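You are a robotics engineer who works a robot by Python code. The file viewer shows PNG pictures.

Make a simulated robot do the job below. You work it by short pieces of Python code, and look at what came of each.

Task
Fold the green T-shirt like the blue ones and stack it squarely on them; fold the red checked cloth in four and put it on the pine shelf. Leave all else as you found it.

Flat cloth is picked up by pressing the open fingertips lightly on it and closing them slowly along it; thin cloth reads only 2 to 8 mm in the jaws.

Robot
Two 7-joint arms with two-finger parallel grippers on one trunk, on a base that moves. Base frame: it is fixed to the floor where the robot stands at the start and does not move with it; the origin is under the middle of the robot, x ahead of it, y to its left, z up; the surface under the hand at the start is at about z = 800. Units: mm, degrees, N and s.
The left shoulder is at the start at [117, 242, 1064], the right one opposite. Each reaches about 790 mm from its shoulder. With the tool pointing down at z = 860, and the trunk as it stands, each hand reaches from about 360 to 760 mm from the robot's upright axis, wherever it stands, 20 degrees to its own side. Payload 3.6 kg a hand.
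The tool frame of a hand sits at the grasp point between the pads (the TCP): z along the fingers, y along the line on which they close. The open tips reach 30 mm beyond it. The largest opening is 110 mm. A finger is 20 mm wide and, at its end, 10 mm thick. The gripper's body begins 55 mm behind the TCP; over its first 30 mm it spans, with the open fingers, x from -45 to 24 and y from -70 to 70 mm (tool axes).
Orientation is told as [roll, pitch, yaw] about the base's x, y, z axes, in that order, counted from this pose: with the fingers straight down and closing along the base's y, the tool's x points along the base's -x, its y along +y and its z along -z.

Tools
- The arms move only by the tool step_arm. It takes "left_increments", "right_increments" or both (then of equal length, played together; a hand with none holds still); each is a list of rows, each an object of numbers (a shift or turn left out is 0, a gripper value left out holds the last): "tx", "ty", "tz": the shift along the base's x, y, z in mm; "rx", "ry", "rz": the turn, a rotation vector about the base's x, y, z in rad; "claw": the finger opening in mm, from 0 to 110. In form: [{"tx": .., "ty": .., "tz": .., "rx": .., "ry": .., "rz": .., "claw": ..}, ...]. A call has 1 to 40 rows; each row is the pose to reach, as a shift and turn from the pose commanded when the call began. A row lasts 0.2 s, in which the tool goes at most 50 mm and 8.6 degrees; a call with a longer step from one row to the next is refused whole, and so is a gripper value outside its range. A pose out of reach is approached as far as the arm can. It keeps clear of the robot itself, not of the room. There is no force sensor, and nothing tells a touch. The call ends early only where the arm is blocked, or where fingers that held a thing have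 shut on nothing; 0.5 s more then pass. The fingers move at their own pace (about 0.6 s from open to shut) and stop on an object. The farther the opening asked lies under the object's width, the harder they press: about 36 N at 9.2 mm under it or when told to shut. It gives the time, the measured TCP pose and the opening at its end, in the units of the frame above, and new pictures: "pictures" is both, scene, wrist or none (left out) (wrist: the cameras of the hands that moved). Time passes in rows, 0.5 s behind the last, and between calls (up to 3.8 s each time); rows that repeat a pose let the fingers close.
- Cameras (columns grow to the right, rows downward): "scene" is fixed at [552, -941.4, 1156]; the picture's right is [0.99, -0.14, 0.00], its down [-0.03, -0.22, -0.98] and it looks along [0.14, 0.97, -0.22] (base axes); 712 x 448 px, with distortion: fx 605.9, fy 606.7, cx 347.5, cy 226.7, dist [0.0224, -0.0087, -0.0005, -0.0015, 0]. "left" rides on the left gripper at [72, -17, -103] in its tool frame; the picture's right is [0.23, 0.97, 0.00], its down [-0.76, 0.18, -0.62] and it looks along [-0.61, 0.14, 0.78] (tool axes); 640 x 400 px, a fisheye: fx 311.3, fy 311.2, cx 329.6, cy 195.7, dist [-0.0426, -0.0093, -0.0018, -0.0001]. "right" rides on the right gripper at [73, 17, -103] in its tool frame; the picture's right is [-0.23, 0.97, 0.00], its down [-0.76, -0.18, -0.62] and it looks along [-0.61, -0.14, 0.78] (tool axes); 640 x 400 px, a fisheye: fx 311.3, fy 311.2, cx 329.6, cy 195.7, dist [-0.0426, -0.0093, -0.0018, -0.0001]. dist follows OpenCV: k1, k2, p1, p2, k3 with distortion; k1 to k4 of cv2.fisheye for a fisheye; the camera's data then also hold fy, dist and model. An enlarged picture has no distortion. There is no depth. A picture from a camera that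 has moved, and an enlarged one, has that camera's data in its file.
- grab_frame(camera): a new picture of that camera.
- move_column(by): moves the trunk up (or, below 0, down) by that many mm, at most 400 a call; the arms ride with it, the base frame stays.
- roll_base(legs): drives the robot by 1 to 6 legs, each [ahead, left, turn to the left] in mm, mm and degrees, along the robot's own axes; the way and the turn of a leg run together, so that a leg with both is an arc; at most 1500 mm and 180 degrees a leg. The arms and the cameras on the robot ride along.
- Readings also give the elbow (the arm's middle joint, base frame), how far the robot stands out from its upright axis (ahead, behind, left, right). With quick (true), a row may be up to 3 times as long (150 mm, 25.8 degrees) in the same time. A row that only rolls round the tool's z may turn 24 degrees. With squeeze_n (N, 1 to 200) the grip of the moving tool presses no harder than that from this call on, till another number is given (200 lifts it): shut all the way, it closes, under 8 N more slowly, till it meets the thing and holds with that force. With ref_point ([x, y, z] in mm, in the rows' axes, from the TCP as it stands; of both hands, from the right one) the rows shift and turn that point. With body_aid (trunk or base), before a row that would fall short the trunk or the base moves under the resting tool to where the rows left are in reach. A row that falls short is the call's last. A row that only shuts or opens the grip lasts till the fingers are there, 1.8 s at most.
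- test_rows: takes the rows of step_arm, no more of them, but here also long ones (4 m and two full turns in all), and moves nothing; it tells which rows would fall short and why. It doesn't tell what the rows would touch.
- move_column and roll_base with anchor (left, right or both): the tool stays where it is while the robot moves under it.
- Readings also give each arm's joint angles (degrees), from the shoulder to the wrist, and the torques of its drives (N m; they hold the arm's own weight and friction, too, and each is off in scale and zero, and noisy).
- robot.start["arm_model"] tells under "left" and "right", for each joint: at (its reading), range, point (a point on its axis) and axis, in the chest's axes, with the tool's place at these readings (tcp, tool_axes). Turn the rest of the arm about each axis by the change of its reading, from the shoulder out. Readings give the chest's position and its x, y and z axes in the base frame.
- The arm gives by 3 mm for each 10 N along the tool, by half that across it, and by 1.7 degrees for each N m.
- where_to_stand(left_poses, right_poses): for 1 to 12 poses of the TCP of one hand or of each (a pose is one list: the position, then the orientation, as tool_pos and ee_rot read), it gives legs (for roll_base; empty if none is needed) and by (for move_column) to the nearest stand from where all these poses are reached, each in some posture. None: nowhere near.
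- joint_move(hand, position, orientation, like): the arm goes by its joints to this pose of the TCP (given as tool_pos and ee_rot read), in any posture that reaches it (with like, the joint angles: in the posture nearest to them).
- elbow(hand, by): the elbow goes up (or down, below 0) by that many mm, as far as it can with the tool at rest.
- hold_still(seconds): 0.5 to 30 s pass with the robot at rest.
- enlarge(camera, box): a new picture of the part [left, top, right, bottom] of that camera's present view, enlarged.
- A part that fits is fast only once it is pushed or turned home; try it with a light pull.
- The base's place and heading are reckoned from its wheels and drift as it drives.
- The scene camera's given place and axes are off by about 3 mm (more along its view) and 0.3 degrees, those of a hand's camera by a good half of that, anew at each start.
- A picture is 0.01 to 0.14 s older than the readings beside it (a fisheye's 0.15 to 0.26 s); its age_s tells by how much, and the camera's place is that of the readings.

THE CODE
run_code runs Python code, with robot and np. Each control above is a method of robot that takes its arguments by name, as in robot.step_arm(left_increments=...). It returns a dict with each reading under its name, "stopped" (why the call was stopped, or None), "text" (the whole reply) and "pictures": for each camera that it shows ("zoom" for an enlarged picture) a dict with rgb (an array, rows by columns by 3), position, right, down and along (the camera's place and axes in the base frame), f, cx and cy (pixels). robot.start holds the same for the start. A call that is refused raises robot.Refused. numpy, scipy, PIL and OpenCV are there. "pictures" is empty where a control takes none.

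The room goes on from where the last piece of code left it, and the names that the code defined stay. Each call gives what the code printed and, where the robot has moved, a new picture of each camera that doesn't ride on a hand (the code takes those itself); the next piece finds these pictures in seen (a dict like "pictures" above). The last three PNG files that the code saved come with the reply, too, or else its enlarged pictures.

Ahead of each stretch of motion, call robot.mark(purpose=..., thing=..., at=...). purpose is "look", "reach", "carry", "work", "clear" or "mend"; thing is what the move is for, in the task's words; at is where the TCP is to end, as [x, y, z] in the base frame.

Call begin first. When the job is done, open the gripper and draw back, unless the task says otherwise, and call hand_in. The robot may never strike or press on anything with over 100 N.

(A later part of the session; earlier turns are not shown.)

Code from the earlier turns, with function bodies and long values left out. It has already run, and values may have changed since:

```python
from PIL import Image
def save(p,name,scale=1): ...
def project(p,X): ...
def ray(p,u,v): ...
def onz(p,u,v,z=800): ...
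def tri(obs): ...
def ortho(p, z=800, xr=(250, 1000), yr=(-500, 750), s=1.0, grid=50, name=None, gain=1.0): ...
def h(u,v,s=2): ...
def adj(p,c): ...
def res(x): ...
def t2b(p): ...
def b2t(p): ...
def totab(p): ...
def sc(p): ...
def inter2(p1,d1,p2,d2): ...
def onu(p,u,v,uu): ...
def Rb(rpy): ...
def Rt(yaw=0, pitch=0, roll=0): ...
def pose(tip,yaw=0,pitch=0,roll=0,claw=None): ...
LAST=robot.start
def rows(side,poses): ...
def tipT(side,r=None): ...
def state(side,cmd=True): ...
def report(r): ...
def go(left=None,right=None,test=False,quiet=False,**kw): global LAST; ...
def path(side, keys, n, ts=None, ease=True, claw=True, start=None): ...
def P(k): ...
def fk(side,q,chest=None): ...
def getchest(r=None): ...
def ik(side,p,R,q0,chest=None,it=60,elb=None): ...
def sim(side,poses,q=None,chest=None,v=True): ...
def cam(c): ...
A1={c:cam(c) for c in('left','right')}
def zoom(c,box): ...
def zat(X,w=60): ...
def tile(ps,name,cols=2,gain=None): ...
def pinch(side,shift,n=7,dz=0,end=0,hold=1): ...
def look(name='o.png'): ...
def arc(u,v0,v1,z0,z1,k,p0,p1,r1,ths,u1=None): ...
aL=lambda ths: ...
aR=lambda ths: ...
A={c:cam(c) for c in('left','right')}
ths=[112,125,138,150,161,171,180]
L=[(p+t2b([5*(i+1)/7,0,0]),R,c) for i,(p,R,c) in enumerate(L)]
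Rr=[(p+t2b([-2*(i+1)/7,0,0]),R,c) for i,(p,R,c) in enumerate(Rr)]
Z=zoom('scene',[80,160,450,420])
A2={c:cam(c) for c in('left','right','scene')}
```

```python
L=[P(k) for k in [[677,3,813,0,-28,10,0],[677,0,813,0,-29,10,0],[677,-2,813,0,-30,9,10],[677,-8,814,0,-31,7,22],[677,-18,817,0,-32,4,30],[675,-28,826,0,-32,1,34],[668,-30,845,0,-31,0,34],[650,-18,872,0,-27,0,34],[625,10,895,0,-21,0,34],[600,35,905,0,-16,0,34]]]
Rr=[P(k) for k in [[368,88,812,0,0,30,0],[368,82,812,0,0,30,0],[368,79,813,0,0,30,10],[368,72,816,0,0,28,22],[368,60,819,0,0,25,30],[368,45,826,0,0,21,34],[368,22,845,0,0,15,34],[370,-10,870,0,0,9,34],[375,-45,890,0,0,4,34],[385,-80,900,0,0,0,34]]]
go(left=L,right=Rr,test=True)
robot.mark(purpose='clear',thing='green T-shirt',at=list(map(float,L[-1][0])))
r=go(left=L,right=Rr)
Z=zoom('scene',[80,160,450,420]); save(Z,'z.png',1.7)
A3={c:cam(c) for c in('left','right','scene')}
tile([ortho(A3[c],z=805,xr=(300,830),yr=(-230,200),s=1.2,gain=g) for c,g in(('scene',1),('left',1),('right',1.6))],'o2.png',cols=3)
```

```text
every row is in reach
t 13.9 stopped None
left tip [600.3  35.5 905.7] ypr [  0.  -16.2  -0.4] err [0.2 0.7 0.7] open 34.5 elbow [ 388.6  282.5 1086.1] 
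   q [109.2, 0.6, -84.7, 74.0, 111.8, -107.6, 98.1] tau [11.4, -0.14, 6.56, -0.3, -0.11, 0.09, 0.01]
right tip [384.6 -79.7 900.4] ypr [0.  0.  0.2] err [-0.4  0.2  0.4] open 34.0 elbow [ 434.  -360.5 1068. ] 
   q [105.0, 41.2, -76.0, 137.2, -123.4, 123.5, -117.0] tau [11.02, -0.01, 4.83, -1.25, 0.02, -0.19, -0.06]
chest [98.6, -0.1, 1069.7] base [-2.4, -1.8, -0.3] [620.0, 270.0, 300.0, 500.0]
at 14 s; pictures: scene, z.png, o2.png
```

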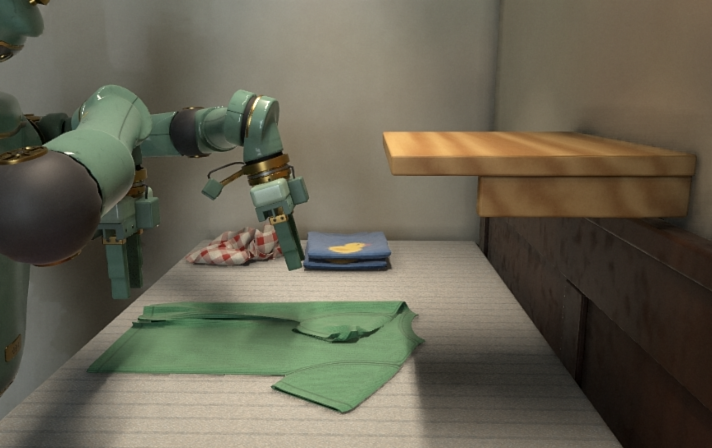

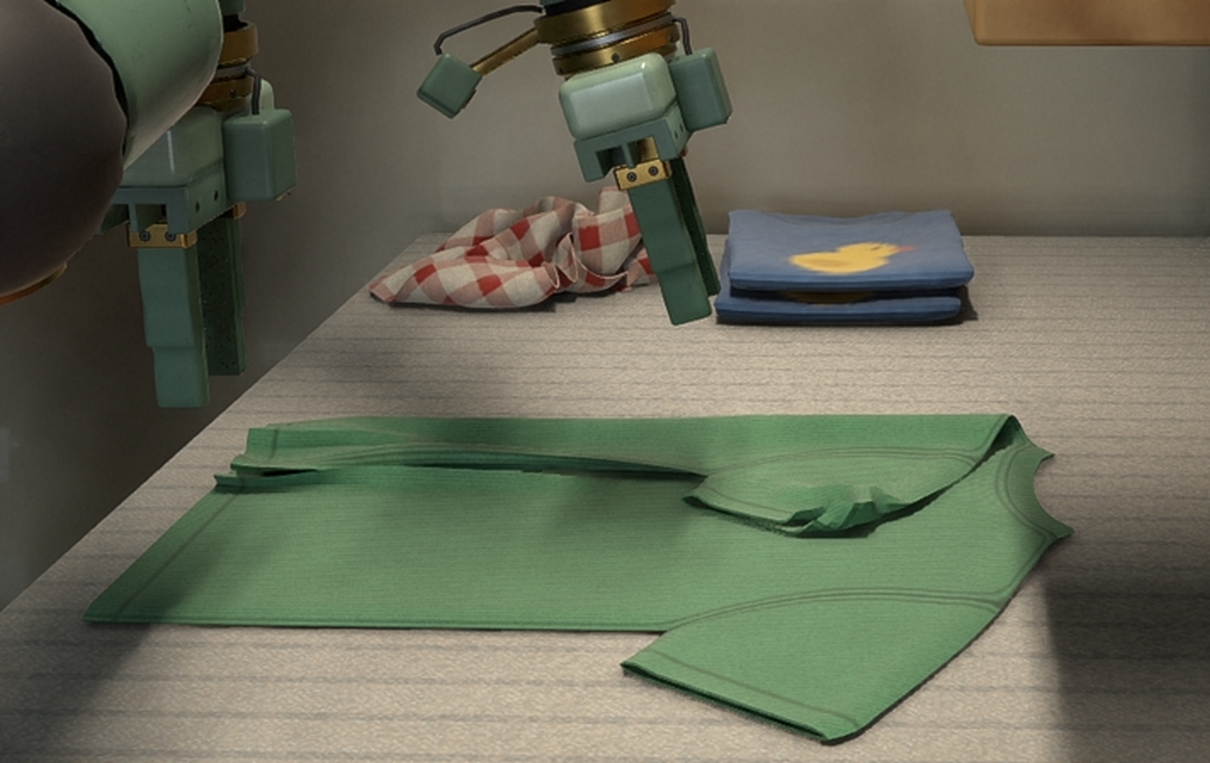

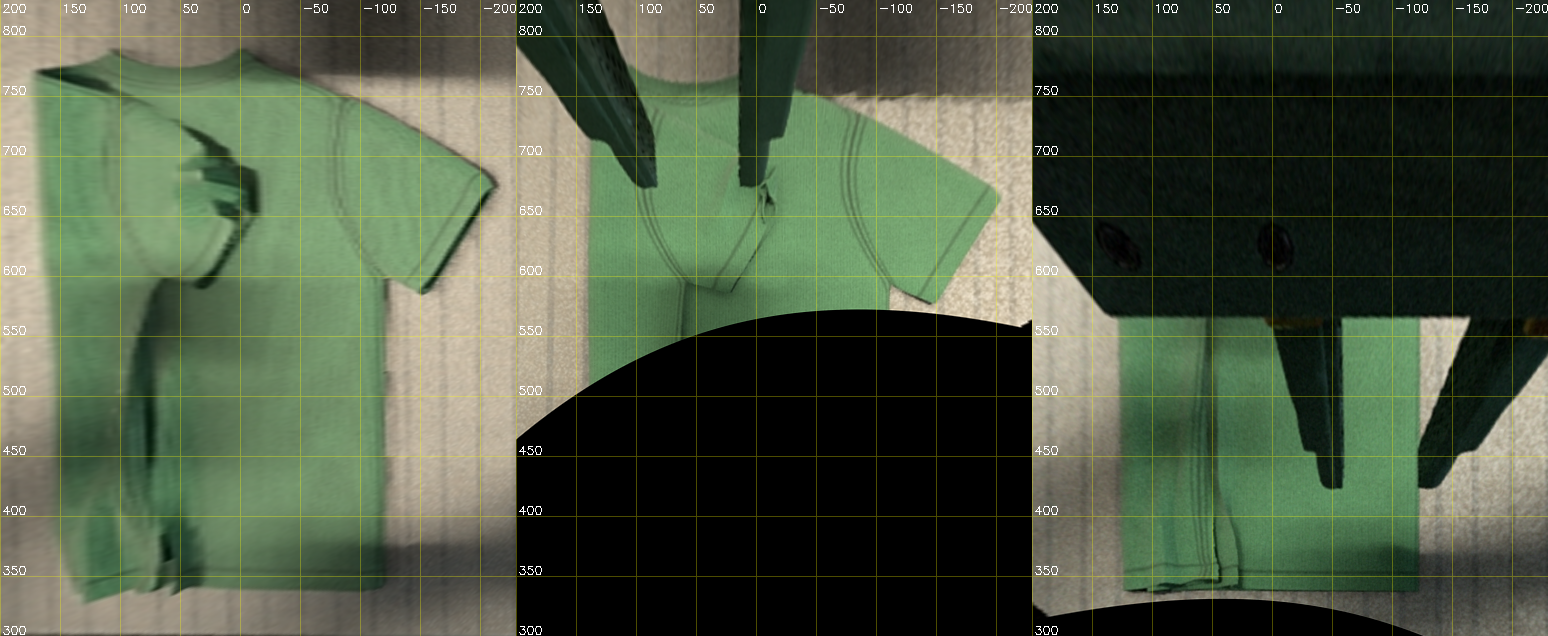

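```python
def zc(c,X,w=50):
    p=cam(c); u,v=project(p,X); u=np.clip(u,w,640-w); v=np.clip(v,w,400-w)
    return zoom(c,[u-w,v-w,u+w,v+w])
a=[zat([390,70,805],60),zat([680,20,810],60),zc('right',[370,80,805],50),zc('left',[660,10,810],45)]
tile(a[:2],'o.png');tile(a[2:],'o2.png',gain=[1.8,1])
tile([ortho(a[2],z=806,xr=(320,460),yr=(0,160),s=5,grid=20,gain=1.8)],'o3.png',cols=1)
```

```text
at 14 s; pictures: o.png, o2.png, o3.png
```

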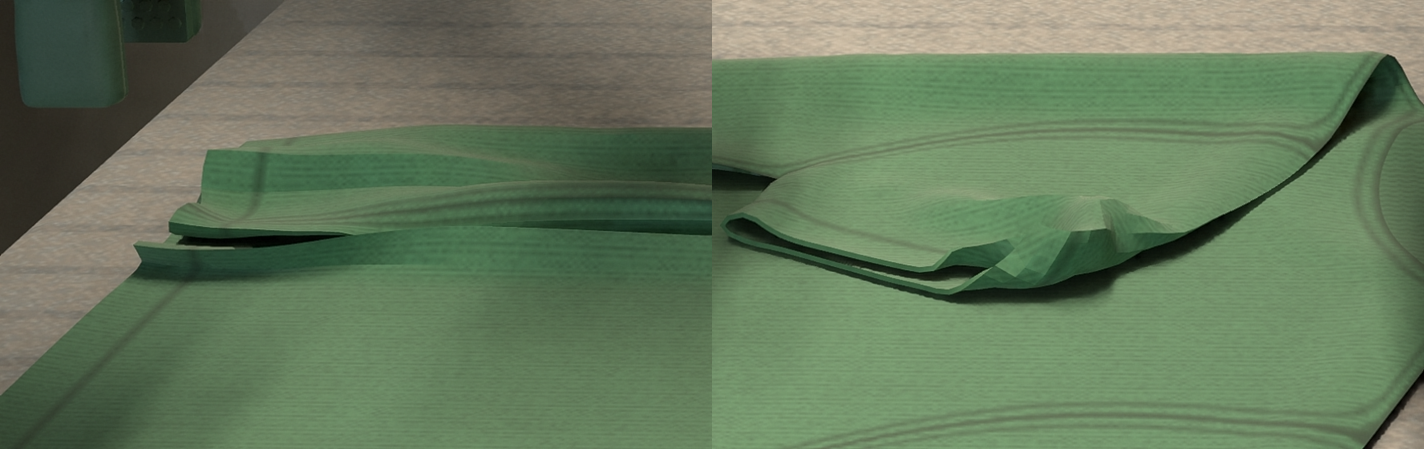

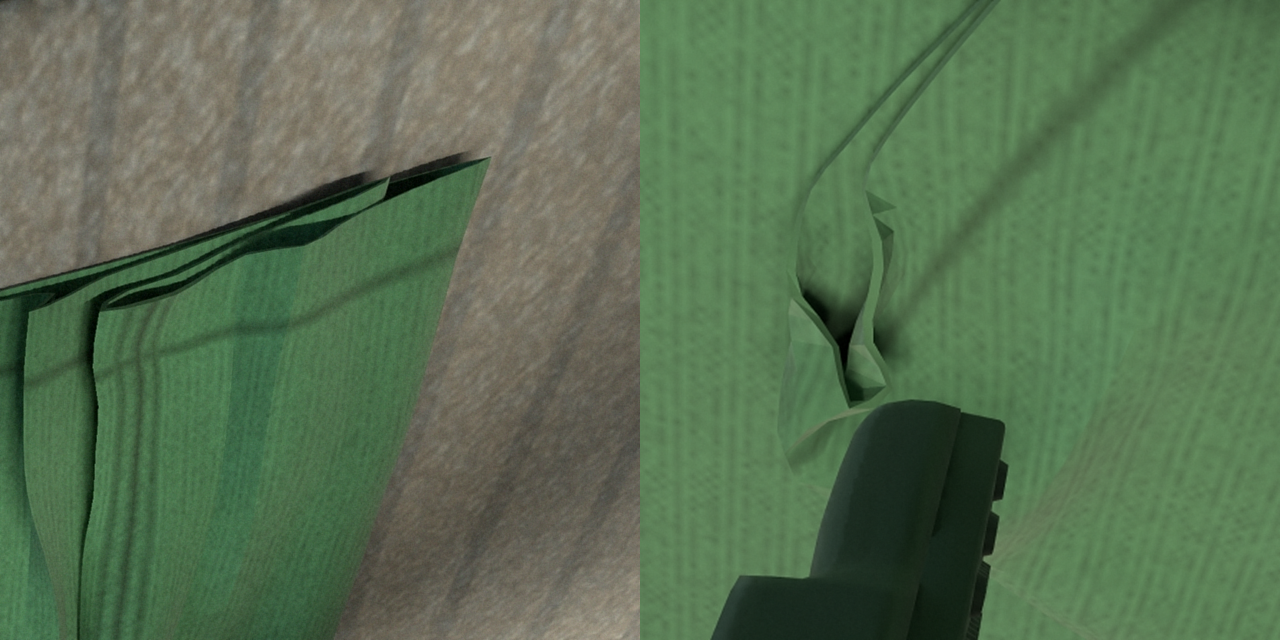

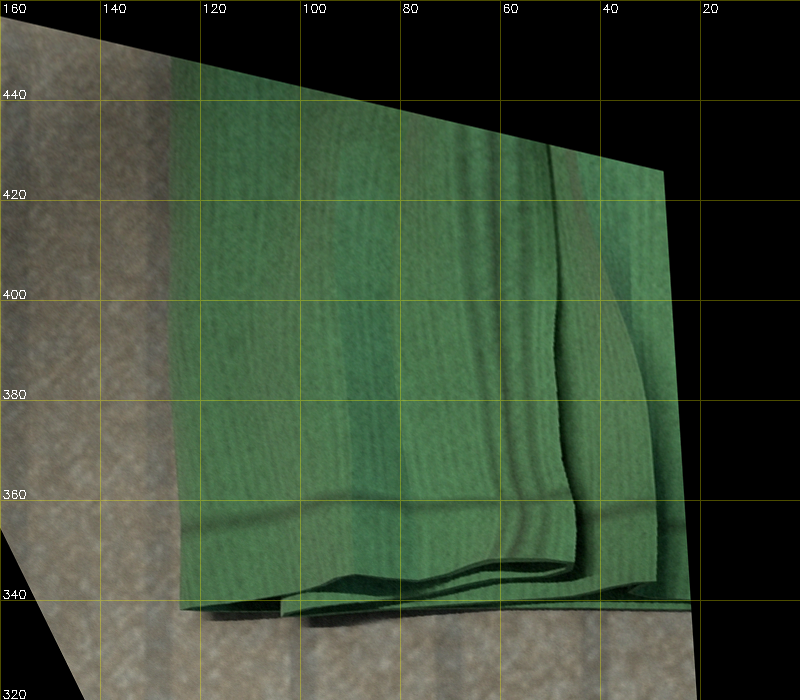

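```python
L=path('left',[[545,75,905,0,-9,0,34],[440,30,885,0,-2,0,32],[370,-104,826,0,0,0,30]],12,ts=[3,7,12])
Rr=path('right',[[450,-190,895,0,-3,0,34],[590,-215,870,0,-9,0,34],[671,-195,826,0,-7,0,34]],12,ts=[3.5,8,12])
print([round(float(np.linalg.norm(a_[0]-b_[0]))) for a_,b_ in zip(L,Rr)])
go(left=L,right=Rr,test=True)
robot.mark(purpose='reach',thing='green T-shirt',at=list(map(float,Rr[-1][0])))
r=go(left=L,right=Rr)
A4={c:cam(c) for c in('left','right')}
a=ortho(A4['right'],z=803,xr=(560,780),yr=(-280,-50),s=3,grid=20,gain=1.5);b=ortho(A4['left'],z=803,xr=(290,510),yr=(-160,160),s=3,grid=20,gain=1.2)
Image.fromarray(np.hstack([a,b])).save('o.png')
```

```text
[244, 258, 274, 276, 265, 263, 274, 284, 292, 299, 306, 311]
every row is in reach
t 17.3 stopped None
left tip [ 369.8 -104.1  826.6] ypr [ 0.1  0.  -0.2] err [-0.2 -0.   0.6] open 31.5 elbow [ 382.   185.2 1072. ] 
   q [108.2, -17.4, -94.6, 90.4, 123.7, -101.8, 130.0] tau [7.98, 0.91, 6.74, -0.5, 0.01, 0.23, 0.03]
right tip [ 670.8 -195.5  825.9] ypr [ 0.2 -7.2 -0.1] err [-0.3 -0.5 -0.1] open 34.0 elbow [ 422.6 -382.7 1047. ] 
   q [101.6, 46.0, -86.7, 83.0, -130.2, 102.5, -165.7] tau [16.26, 0.7, 6.35, 0.06, -0.17, -0.12, 0.02]
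chest [99.1, -0.4, 1068.3] base [-2.4, -1.8, -0.3] [670.0, 270.0, 310.0, 510.0]
at 17 s; pictures: scene, o.png
```

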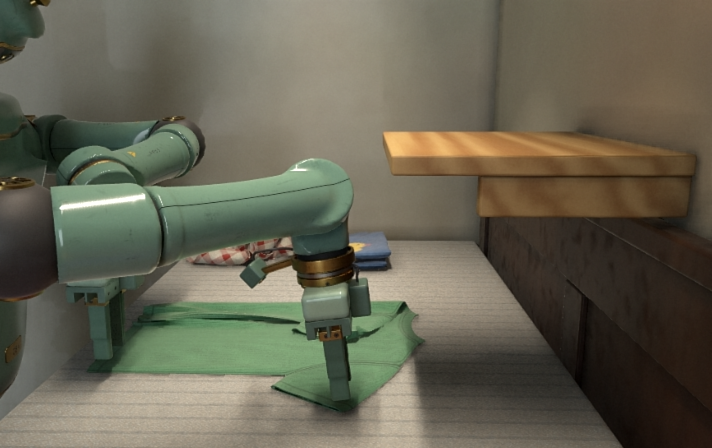

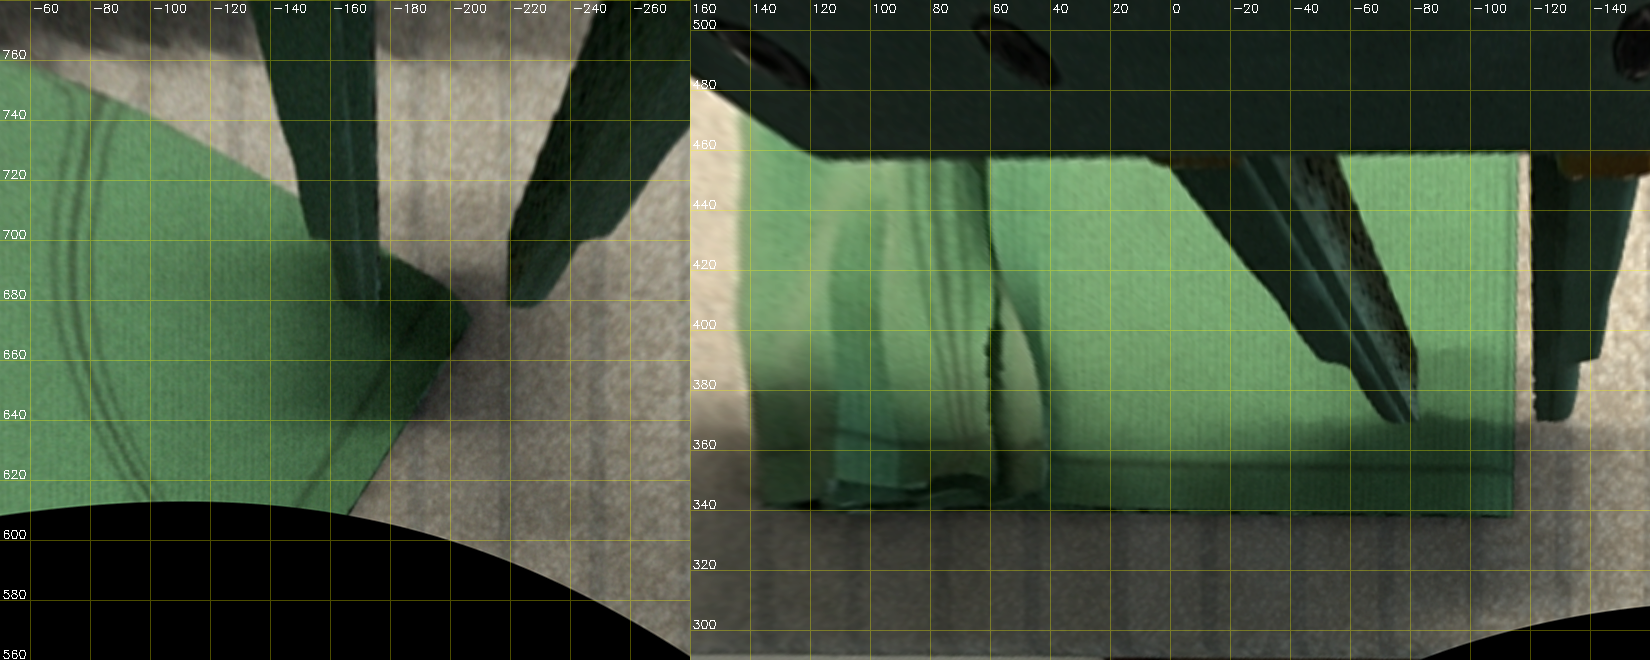

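```python
L=path('left',[[370,-101,812,0,0,0,31],[370,-101,801,0,0,0,31]],4)
Rr=path('right',[[670,-192,812,0,-4,0,34],[670,-191,801,0,-3,0,34]],4)
robot.mark(purpose='reach',thing='green T-shirt',at=list(map(float,Rr[-1][0])))
r=go(left=L,right=Rr)
eL=tipT('left')[2]-state('left')[2]; eR=tipT('right')[2]-state('right')[2]; print(eL,eR)
if 0.9<eL<5 and 0.9<eR<5:
    r=go(left=pinch('left',[0,14,0]),right=pinch('right',[0,15,0]))
a=look()
```

```text
t 18.6 stopped None
left tip [ 369.6 -101.1  802.1] ypr [ 0.  -0.1 -0.2] err [-0.4 -0.   1.1] open 31.5 elbow [ 381.9  187.4 1057. ] 
   q [105.3, -17.1, -97.0, 90.6, 120.0, -99.8, 129.2] tau [7.44, -0.49, 5.82, -0.52, 0.02, 0.14, 0.06]
right tip [ 669.2 -191.4  804.5] ypr [ 0.2 -3.  -0. ] err [-0.8 -0.4  3.5] open 34.0 elbow [ 429.3 -368.5 1038.9] 
   q [100.0, 43.0, -87.7, 77.4, -128.0, 102.9, -168.5] tau [13.33, 0.04, 4.69, -0.38, -0.09, -0.4, -0.05]
chest [98.5, 0.0, 1068.4] base [-2.4, -1.8, -0.3] [670.0, 270.0, 310.0, 500.0]
1.100228462589257 3.541113957362768
t 20.3 stopped None
left tip [369.7 -87.7 802.3] ypr [ 0.  -0.1  0. ] err [-0.4 -0.7  1.3] open 3.8 elbow [ 385.   198.9 1058.9] 
   q [105.8, -14.7, -97.3, 93.5, 119.9, -99.5, 129.6] tau [7.78, 0.07, 4.72, -0.38, 0.12, -0.22, 0.12]
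right tip [ 669.  -177.2  804.3] ypr [ 0.1 -3.   0.1] err [-1.  -1.3  3.3] open 2.5 elbow [ 433.9 -360.6 1039. ] 
   q [100.1, 41.4, -87.8, 77.2, -128.1, 103.0, -167.0] tau [13.86, -1.56, 4.3, 0.52, 0.33, -0.14, 0.0]
chest [98.6, -0.2, 1068.3] base [-2.4, -1.8, -0.3] [670.0, 270.0, 310.0, 490.0]
at 21 s; pictures: scene, o.png
```

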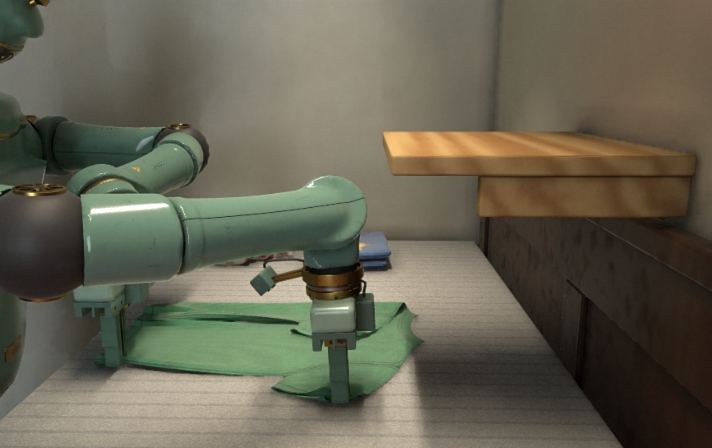

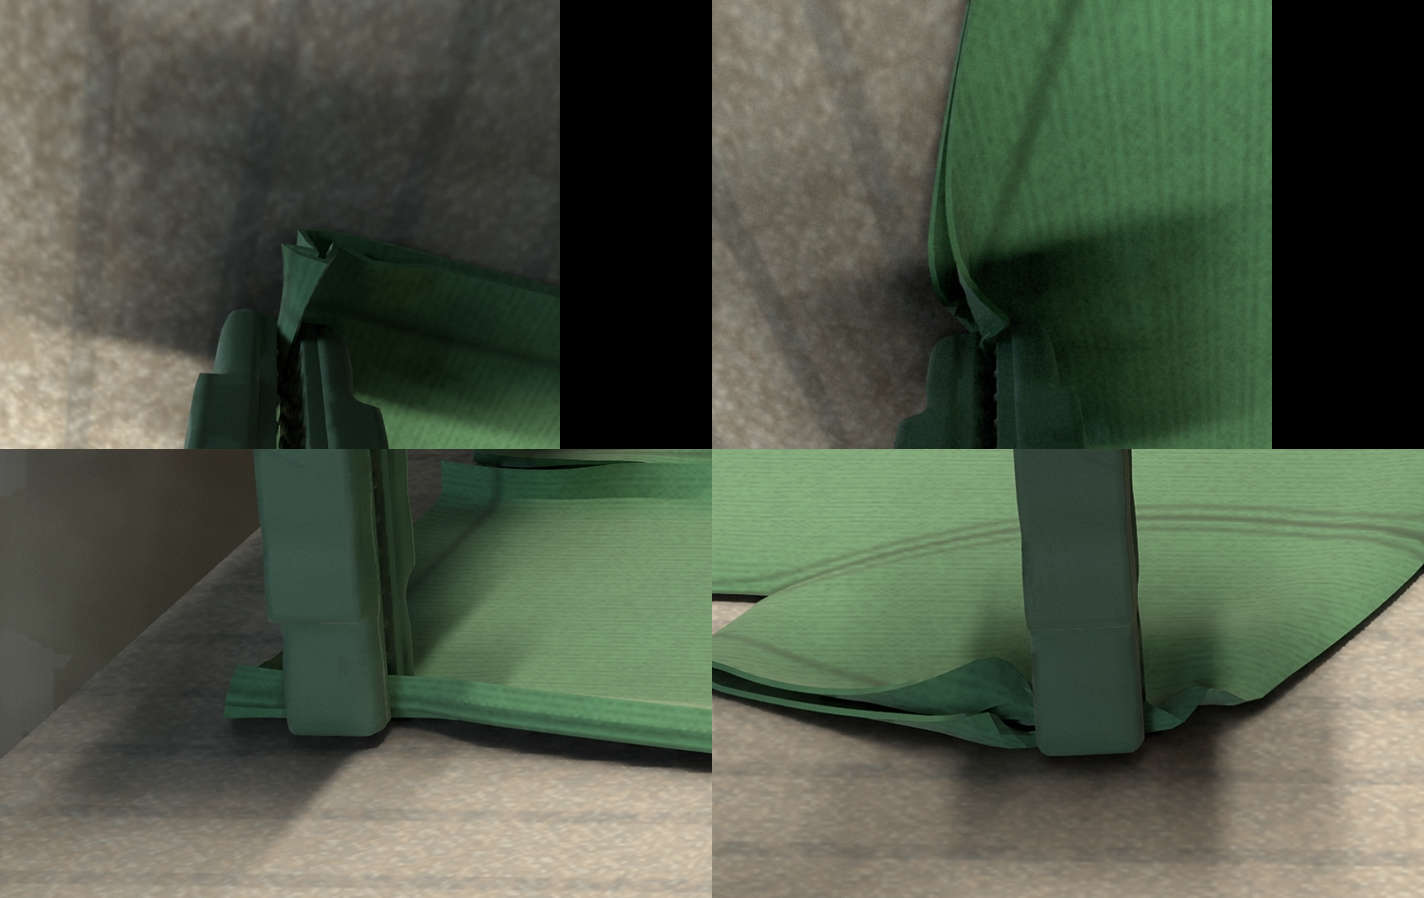

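```python
ths=[4,12,23,36,50,64,78,92,106,120,133,145,156,166,174,180]
Rr=[]
for th in ths:
    t=th/180
    Rr.append(P([670+6*t,-44-132*np.cos(np.radians(th)),803+19*t+0.8*132*np.sin(np.radians(th)),0,-3-19*min(1,t*2.2),-15*t,0]))
L=arc(370,-87,0,802,812,0.88,0,0,-30,ths,u1=368)
go(left=L,right=Rr,test=True)
robot.mark(purpose='work',thing='green T-shirt',at=list(map(float,Rr[-1][0])))
r=go(left=L,right=Rr)
Z=zoom('scene',[80,160,450,420]); save(Z,'z.png',1.7)
A5={c:cam(c) for c in('left','right','scene')}; tile([A5['left'],A5['right']],'o.png',gain=[1,1.5])
tile([ortho(A5['right'],z=810,xr=(560,830),yr=(-130,200),s=2.2,grid=20,gain=1.5),ortho(A5['left'],z=806,xr=(300,570),yr=(-130,200),s=2.2,grid=20,gain=1.2)],'o2.png')
```

```text
every row is in reach
t 24.3 stopped None
left tip [367.6   0.3 812.3] ypr [  0.1  -0.1 -30.1] err [-0.4  0.3  0.3] open 3.5 elbow [340.4 396.1 966.9] 
   q [86.4, 22.9, -83.9, 124.8, 97.1, -81.3, 113.8] tau [8.5, -1.3, 6.1, 1.23, 0.07, 0.66, 0.07]
right tip [675.1  88.  822.9] ypr [  0.1 -21.9 -14.6] err [-0.8 -0.3  0.9] open 2.5 elbow [ 445.1 -100.5 1062. ] 
   q [106.6, -7.8, -102.8, 47.9, -139.0, 103.7, -142.6] tau [18.16, 0.66, 4.08, -1.66, -0.42, -0.35, -0.08]
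chest [98.9, 0.1, 1068.9] base [-2.4, -1.8, -0.3] [700.0, 270.0, 400.0, 300.0]
at 25 s; pictures: scene, z.png, o.png, o2.png
```

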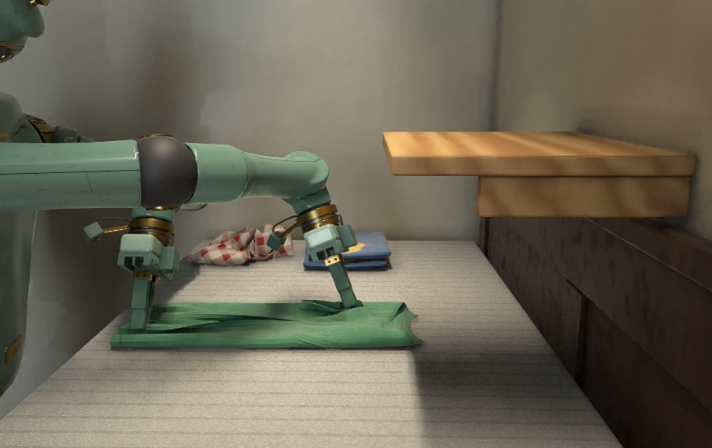

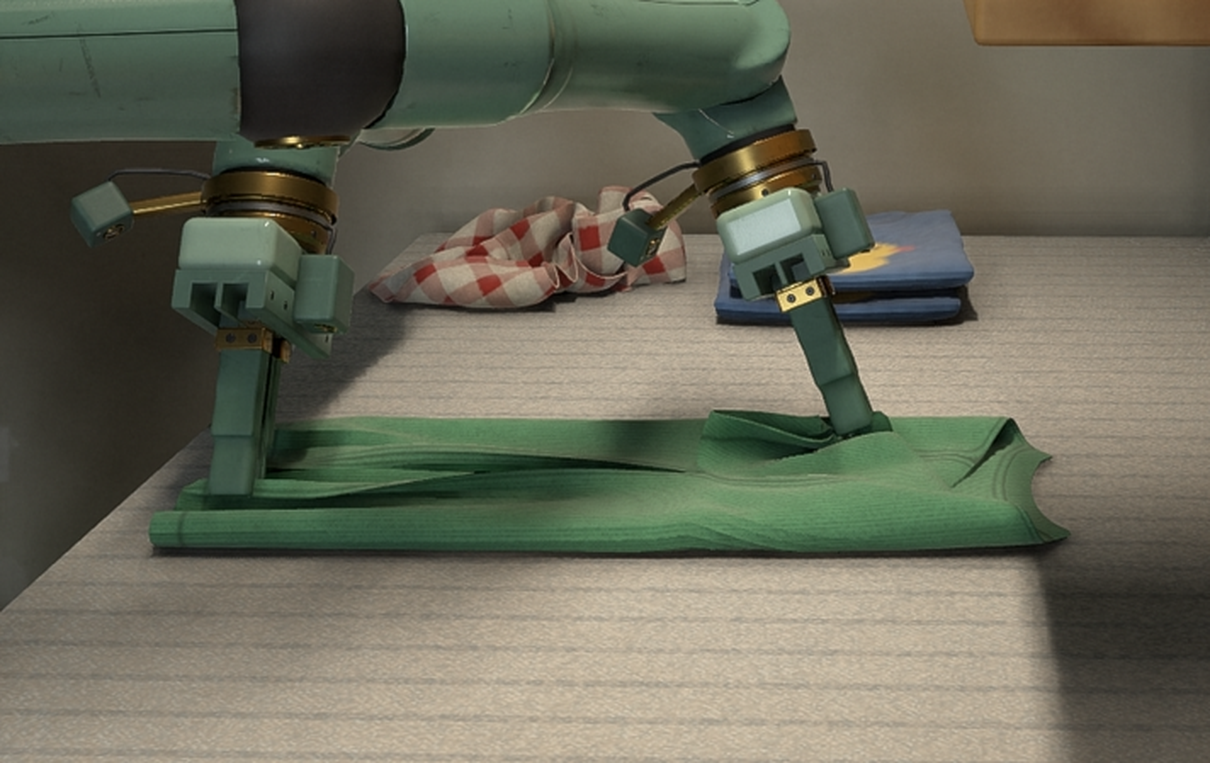

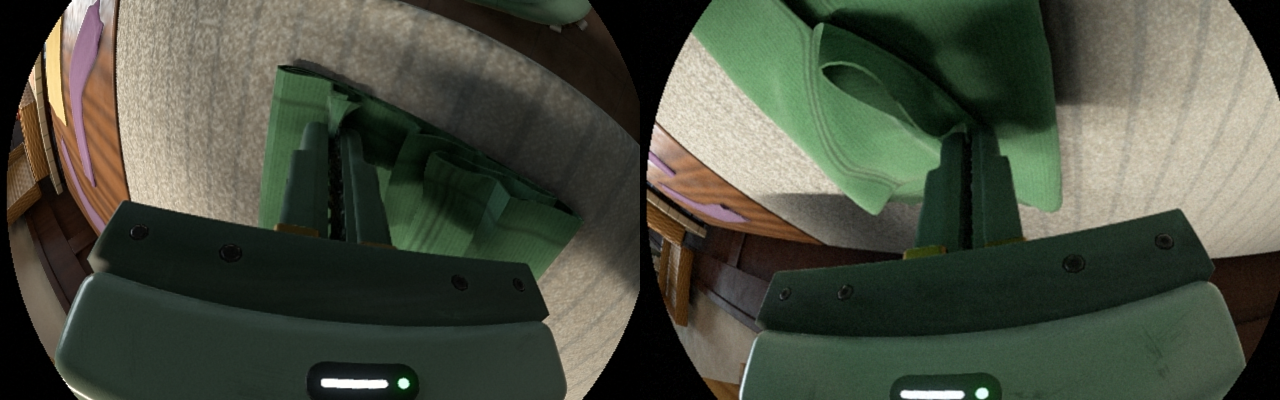

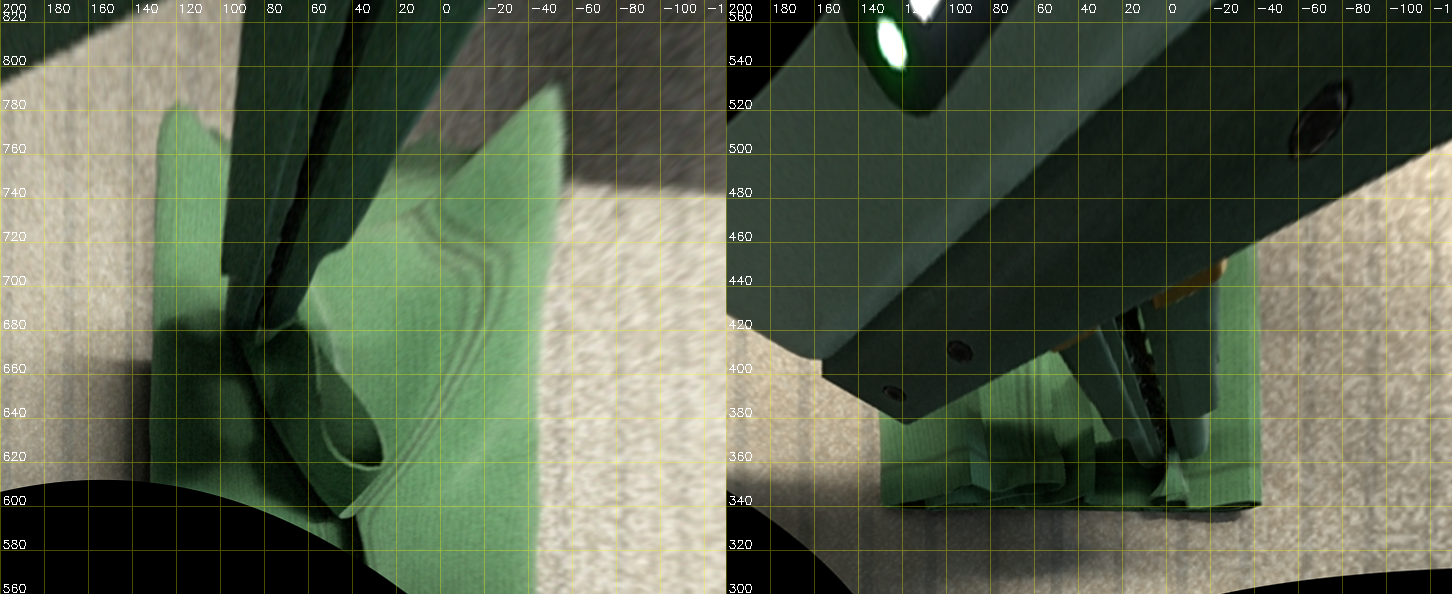

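```python
a=[zat([660,60,820],62),zoom('right',[120,0,380,200])]
tile(a,'o.png',gain=[1.1,1.7])
```

```text
at 25 s; pictures: o.png
```

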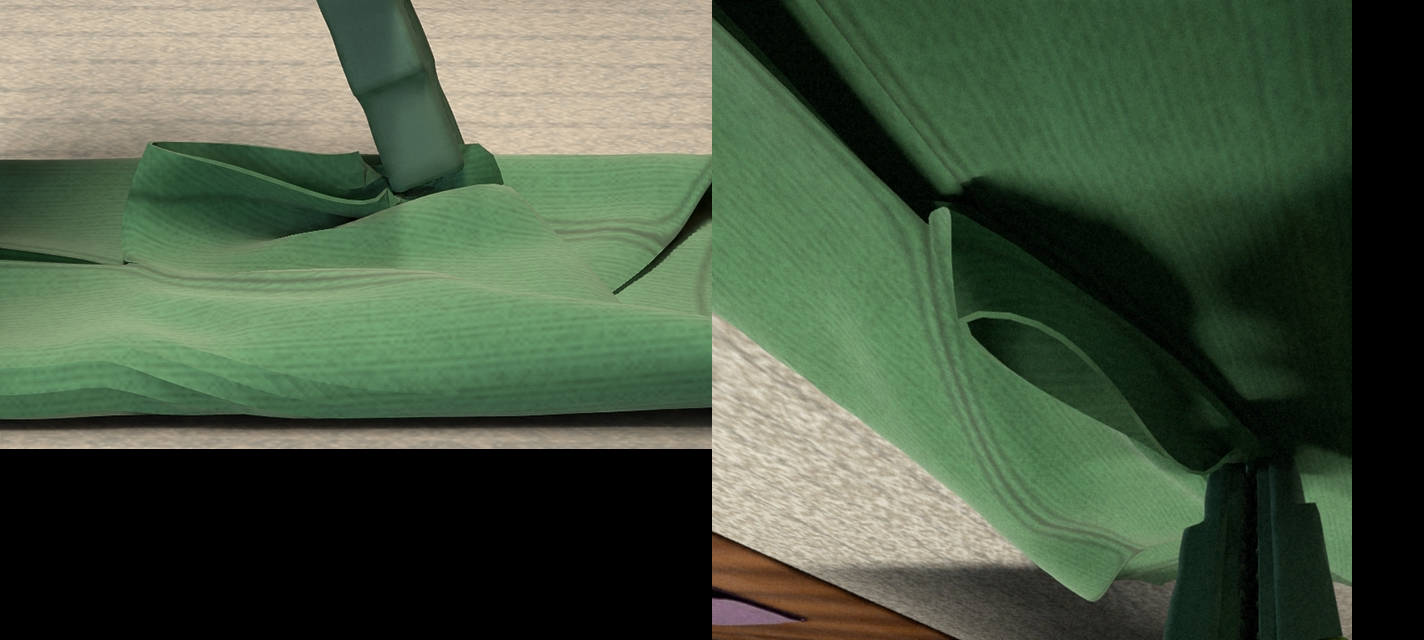

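```python
print(tri([(a[0],152,143),(a[1],256,320)]),tri([(a[0],124,263),(a[1],228,210)]))
Rr=[P(k) for k in [[676,94,826,0,-24,-18,0],[675,101,828,0,-26,-21,0],[674,105,827,0,-28,-23,0],[674,106,827,0,-28,-23,10],[674,112,830,0,-29,-21,22],[673,120,838,0,-29,-17,30],[668,124,858,0,-28,-11,30],[655,115,882,0,-26,-6,30],[635,90,900,0,-23,-2,30],[615,60,910,0,-20,0,30]]]
L=[P(k) for k in [[368,1,812,0,0,-30,0],[368,2,812,0,0,-30,0],[368,3,812,0,0,-30,0],[368,5,816,0,0,-30,10],[368,12,821,0,0,-29,22],[368,24,827,0,0,-26,30],[368,42,840,0,0,-20,30],[372,70,862,0,0,-13,30],[380,100,885,0,0,-6,30],[392,130,900,0,0,0,30]]]
go(left=L,right=Rr,test=True)
robot.mark(purpose='clear',thing='green T-shirt',at=list(map(float,Rr[-1][0])))
r=go(left=L,right=Rr)
Z=zoom('scene',[90,210,440,400]); save(Z,'z.png',2)
A6={c:cam(c) for c in('left','right','scene')}
tile([ortho(A6[c],z=810,xr=(300,830),yr=(-100,200),s=1.6,gain=g) for c,g in(('scene',1),('left',1),('right',1.6))],'o2.png',cols=3)
```

```text
(array([602.3,  62.7, 841.9]), [1.5736476541735518, 1.5736476541738338]) (array([595.9,  47.1, 813.2]), [1.552677860286135, 1.552677860286211])
every row is in reach
t 27.0 stopped None
left tip [391.8 130.1 900.2] ypr [ 0.1 -0.1 -0.2] err [-0.3  0.2  0.2] open 30.0 elbow [ 340.4  415.6 1125. ] 
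   q [117.7, 26.6, -91.0, 121.8, 135.1, -106.6, 119.6] tau [9.26, -0.15, 5.63, -1.75, 0.03, 0.09, 0.09]
right tip [614.4  60.7 911.6] ypr [  0.2 -20.2   0.2] err [-0.7  0.5  1.6] open 30.5 elbow [ 463.7 -220.1 1116. ] 
   q [115.7, 14.6, -93.7, 86.5, -132.9, 104.1, -131.3] tau [17.02, 0.23, 5.94, -1.66, -0.3, -0.32, -0.09]
chest [98.2, -0.0, 1070.1] base [-2.4, -1.8, -0.3] [630.0, 270.0, 410.0, 360.0]
at 27 s; pictures: scene, z.png, o2.png
```

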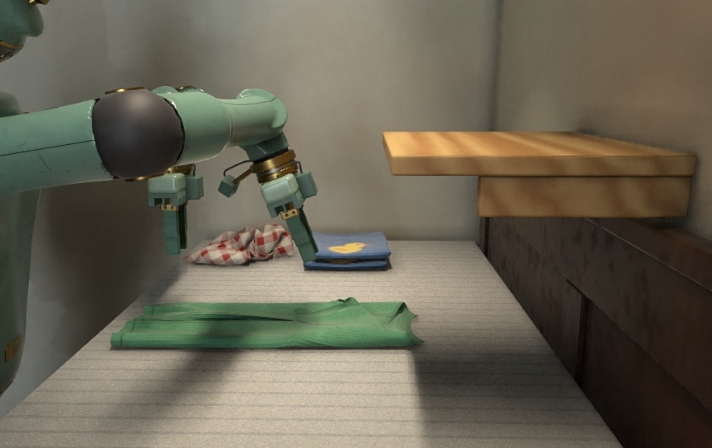

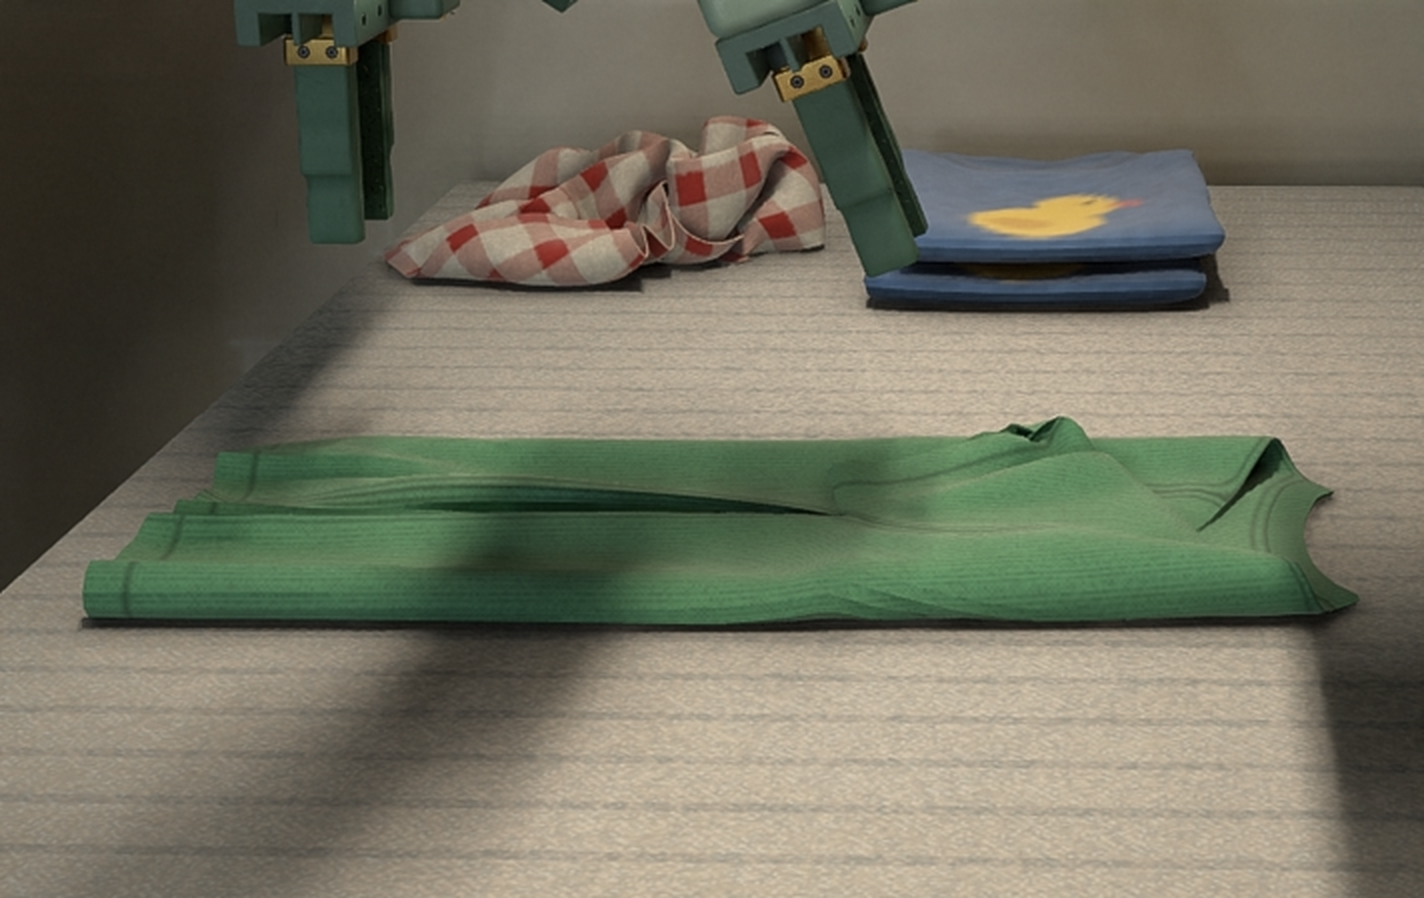

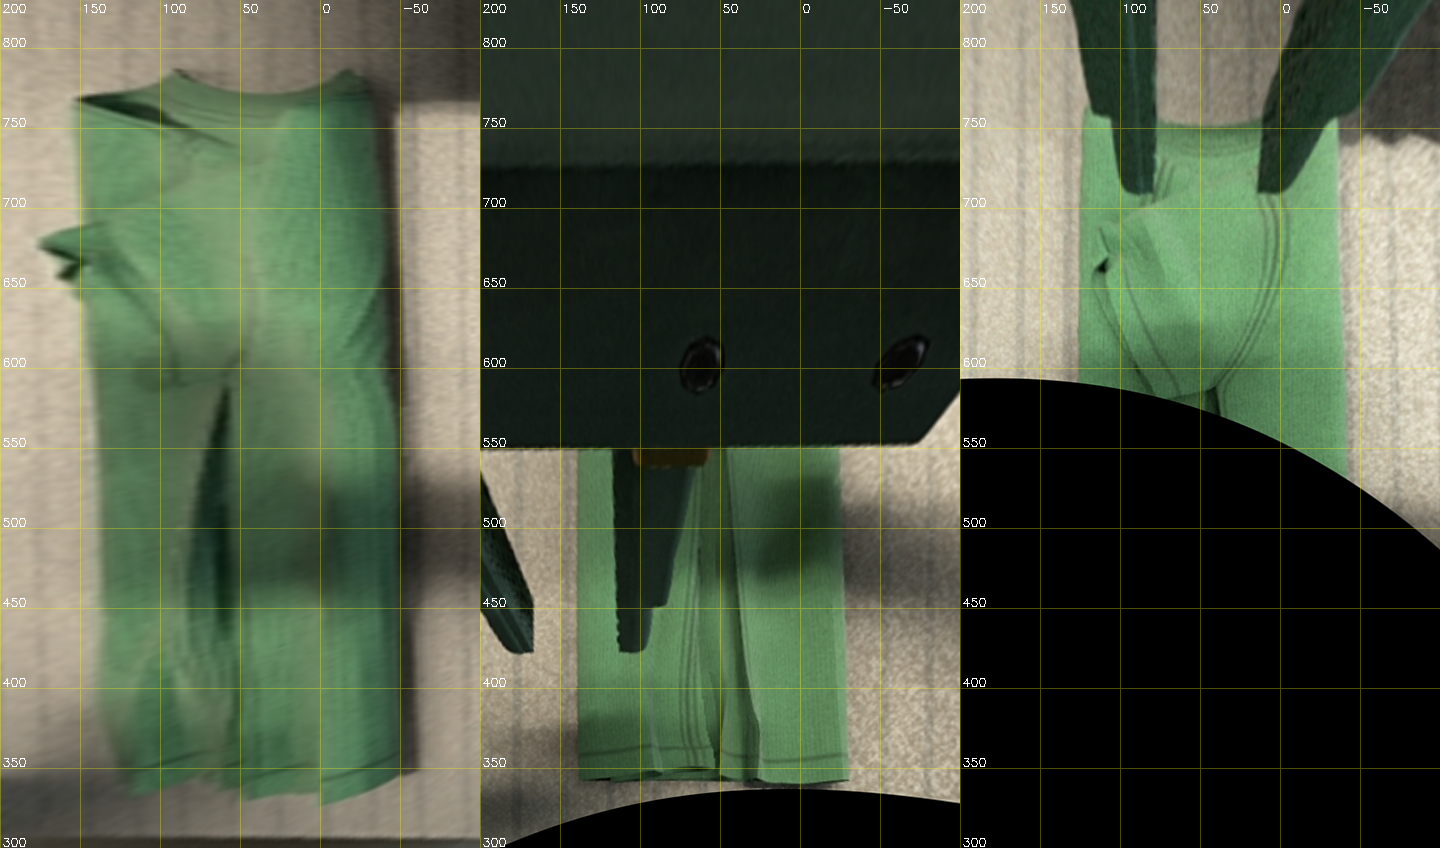

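```python
L=path('left',[[378,135,880,-45,-2,2,38],[355,104,830,-90,-5,5,40]],14,ts=[7,14])
Rr=path('right',[[520,-40,900,30,-13,-1,36],[410,-45,870,68,-7,-4,40],[355,-10,830,90,-5,-5,40]],14,ts=[5,10,14])
print([round(float(np.linalg.norm(a_[0]-b_[0]))) for a_,b_ in zip(L,Rr)])
go(left=L+[P([356,104,802,-90,-5,5]),P([375,104,1000,-90,-5,0]),P([550,104,950,-90,-5,-5]),P([645,104,825,-90,-5,-3])],right=Rr+[P([356,-10,802,90,-5,-5]),P([375,-10,1000,90,-5,0]),P([550,-10,950,90,-5,5]),P([645,-10,825,90,-5,3])],test=True)
```

```text
[222, 222, 224, 226, 225, 215, 204, 194, 184, 175, 161, 145, 131, 119]
right hand would fall short: row 16, 17, 18 (row 16: joint 7 at its end (1 is at the shoulder); short by 126.0 mm and 4.0 degrees; another posture of the arm reaches the last pose; with body_aid the robot looks for a place from which the rows are in reach)
at 27 s; pictures: scene
```

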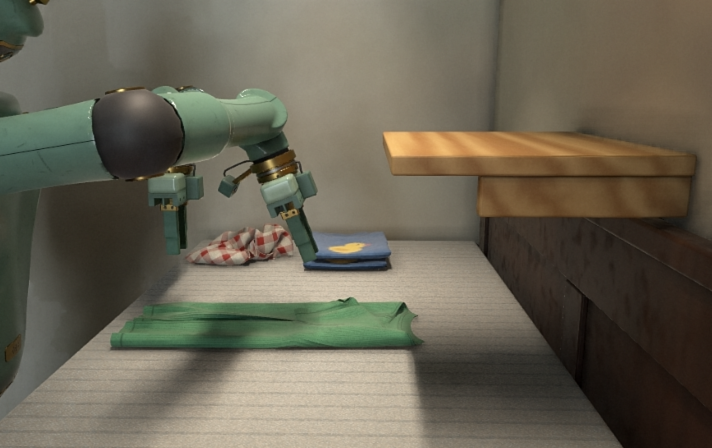

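```python
def dense(side,keys,start=None,step=30):
    K=[state(side) if start is None else np.array(start,float)]+[np.array(k,float) for k in keys]; out=[]
    for a_,b_ in zip(K[:-1],K[1:]):
        n=int(np.ceil(max(np.linalg.norm(a_[:3]-b_[:3])/step,np.abs(a_[3:6]-b_[3:6]).max()/8,1)))
        out+=[(P(a_+(b_-a_)*i/n),i==n) for i in range(1,n+1)]
    return out
def simk(side,keys,chest=None,q=None,start=None):
    q=np.array(LAST[side+'_joint angles']) if q is None else q
    for (p,R,c),f in dense(side,keys,start):
        q,e,pts=ik(side,p,R,q,chest)
        if f: print(' ',side,b2t(p+30*R[:,2]),'e %.1f'%e,q.round(),'elb',b2t(pts[3]).round(),'wr',b2t(pts[5]).round())
    return q
for side,v,yaw in(('left',104,-90),('left',104,90),('right',-10,90),('right',-10,-90)):
    print(side,yaw); simk(side,[[356,v,802,yaw,0,0,0],[375,v,1000,yaw,0,0,0],[550,v,950,yaw,0,0,0],[645,v,825,yaw,0,0,0]])
```

```text
left -90
  left [356. 104. 802.] e 0.0 [  89.   22.  -84.  127.  120. -123.   47.] elb [347. 391. 982.] wr [ 356.  104. 1022.]
  left [ 375.  104. 1000.] e 0.0 [ 121.   20.  -75.  116.  157. -127.   46.] elb [ 350.  384. 1151.] wr [ 375.  104. 1220.]
  left [550. 104. 950.] e 0.0 [ 107.    8.  -71.   76.  140. -139.   22.] elb [ 382.  322. 1081.] wr [ 550.  104. 1170.]
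  left [645. 104. 825.] e 0.0 [  94.  -10.  -60.   35.   99. -122.  -18.] elb [ 385.  229. 1019.] wr [ 645.  104. 1045.]
left 90
  left [356. 104. 802.] e 0.0 [ 156.  -11. -142.  127.  137.  -26.  170.] elb [ 299.  218. 1282.] wr [ 356.  104. 1022.]
  left [ 375.  104. 1000.] e 12.1 [ 167.   14. -123.  118.  162.  -71.  170.] elb [ 227.  336. 1328.] wr [ 370.  111. 1215.]
  left [550. 104. 950.] e 0.0 [ 143.    2. -127.   76.  162.  -86.  159.] elb [ 336.  286. 1238.] wr [ 550.  104. 1170.]
  left [645. 104. 825.] e 0.0 [ 116.  -12. -130.   35.  158.  -90.  145.] elb [ 386.  222. 1098.] wr [ 645.  104. 1045.]
right 90
  right [356. -10. 802.] e 0.3 [ 129.   17. -121.  133. -107.   68. -170.] elb [ 448. -239. 1173.] wr [ 356.  -10. 1022.]
  right [ 375.  -10. 1000.] e 146.4 [ 162.   42. -114.  130.  -77.   74. -170.] elb [ 333. -382. 1264.] wr [ 385. -100. 1231.]
  right [550. -10. 950.] e 228.4 [ 147.   40. -116.  109. -116.   71. -170.] elb [ 382. -367. 1222.] wr [ 507. -107. 1201.]
  right [645. -10. 825.] e 258.0 [ 151.   19. -132.  100. -102.   34. -170.] elb [ 392. -262. 1264.] wr [ 527.  -27. 1164.]
right -90
  right [356. -10. 802.] e 0.0 [  85.   25.  -80.  133. -151.  129.  -23.] elb [ 445. -279.  964.] wr [ 356.  -10. 1022.]
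  right [ 375.  -10. 1000.] e 0.0 [ 110.   21.  -62.  122. -128.  146.  -33.] elb [ 463. -260. 1103.] wr [ 375.  -10. 1220.]
  right [550. -10. 950.] e 0.0 [ 110.   25.  -77.   92. -134.  132.  -61.] elb [ 461. -275. 1094.] wr [ 550.  -10. 1170.]
  right [645. -10. 825.] e 0.0 [  98.   18.  -80.   66. -138.  115.  -71.] elb [ 465. -236. 1030.] wr [ 645.  -10. 1045.]
at 27 s; pictures: none, as the robot has not moved
```

```python
L=path('left',[[378,140,880,-45,-4,2,38],[355,108,828,-90,-8,5,40]],14,ts=[7,14])
Rr=path('right',[[520,-45,900,-30,-8,3,36],[410,-55,870,-68,7,5,40],[355,-16,828,-90,14,5,40]],14,ts=[5,10,14])
rr=go(left=L+[P([356,108,802,-90,-8,5]),P([375,108,1000,-90,-8,0]),P([550,108,950,-90,-8,-5]),P([645,108,825,-90,-8,-3])],right=Rr+[P([356,-16,802,-90,14,5]),P([375,-16,1000,-90,14,0]),P([550,-16,950,-90,14,-5]),P([645,-16,825,-90,14,-3])],test=True)
if 'every row' in rr['text']:
    robot.mark(purpose='reach',thing='green T-shirt',at=list(map(float,L[-1][0])))
    r=go(left=L,right=Rr)
    A7={c:cam(c) for c in('left','right')}
    tile([A7['left'],A7['right']],'o.png',gain=[1.2,1.7])
    tile([ortho(A7[c],z=805,xr=(290,480),yr=(-80,180),s=2.6,grid=20,gain=g) for c,g in(('left',1.2),('right',1.7))],'o2.png')
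```

```text
right hand would fall short: row 13, 14 (row 13: joint 4 at its end (1 is at the shoulder); short by 9.0 mm and 2.0 degrees; another posture of the arm reaches the last pose; with body_aid the robot looks for a place from which the rows are in reach)
at 27 s; pictures: scene
```

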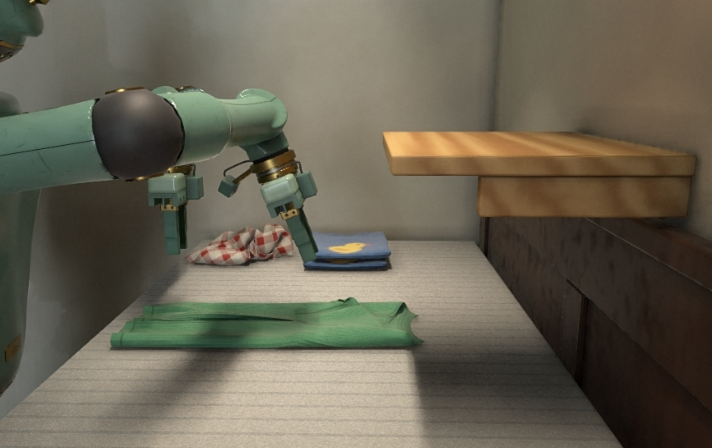

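```python
L=path('left',[[378,140,880,-45,-7,2,38],[355,108,828,-90,-14,4,40]],14,ts=[7,14])
Rr=path('right',[[520,-45,900,-30,-8,3,36],[410,-50,870,-68,4,3,40],[356,-16,828,-90,7,3,40]],14,ts=[5,10,14])
rr=go(left=L+[P([356,108,802,-90,-14,4]),P([375,108,1000,-90,-14,0]),P([550,108,950,-90,-14,-5]),P([645,108,825,-90,-14,-3])],right=Rr+[P([356,-16,802,-90,7,3]),P([375,-16,1000,-90,7,0]),P([550,-16,950,-90,7,-5]),P([645,-16,825,-90,7,-3])],test=True)
if 'every row' in rr['text']:
    robot.mark(purpose='reach',thing='green T-shirt',at=list(map(float,L[-1][0])))
    r=go(left=L,right=Rr)
    A7={c:cam(c) for c in('left','right')}
    tile([A7['left'],A7['right']],'o.png',gain=[1.2,1.7])
    tile([ortho(A7[c],z=805,xr=(290,480),yr=(-80,180),s=2.6,grid=20,gain=g) for c,g in(('left',1.2),('right',1.7))],'o2.png')
```

```text
every row is in reach
Traceback (most recent call last):
  File "code26", line 7, in <module>
    r=go(left=L,right=Rr)
  File "code8", line 39, in go
    r=robot.step_arm(**a,**kw); LAST=r
Refused: row 6 steps farther than a row can; nothing moved
at 27 s; pictures: scene
```

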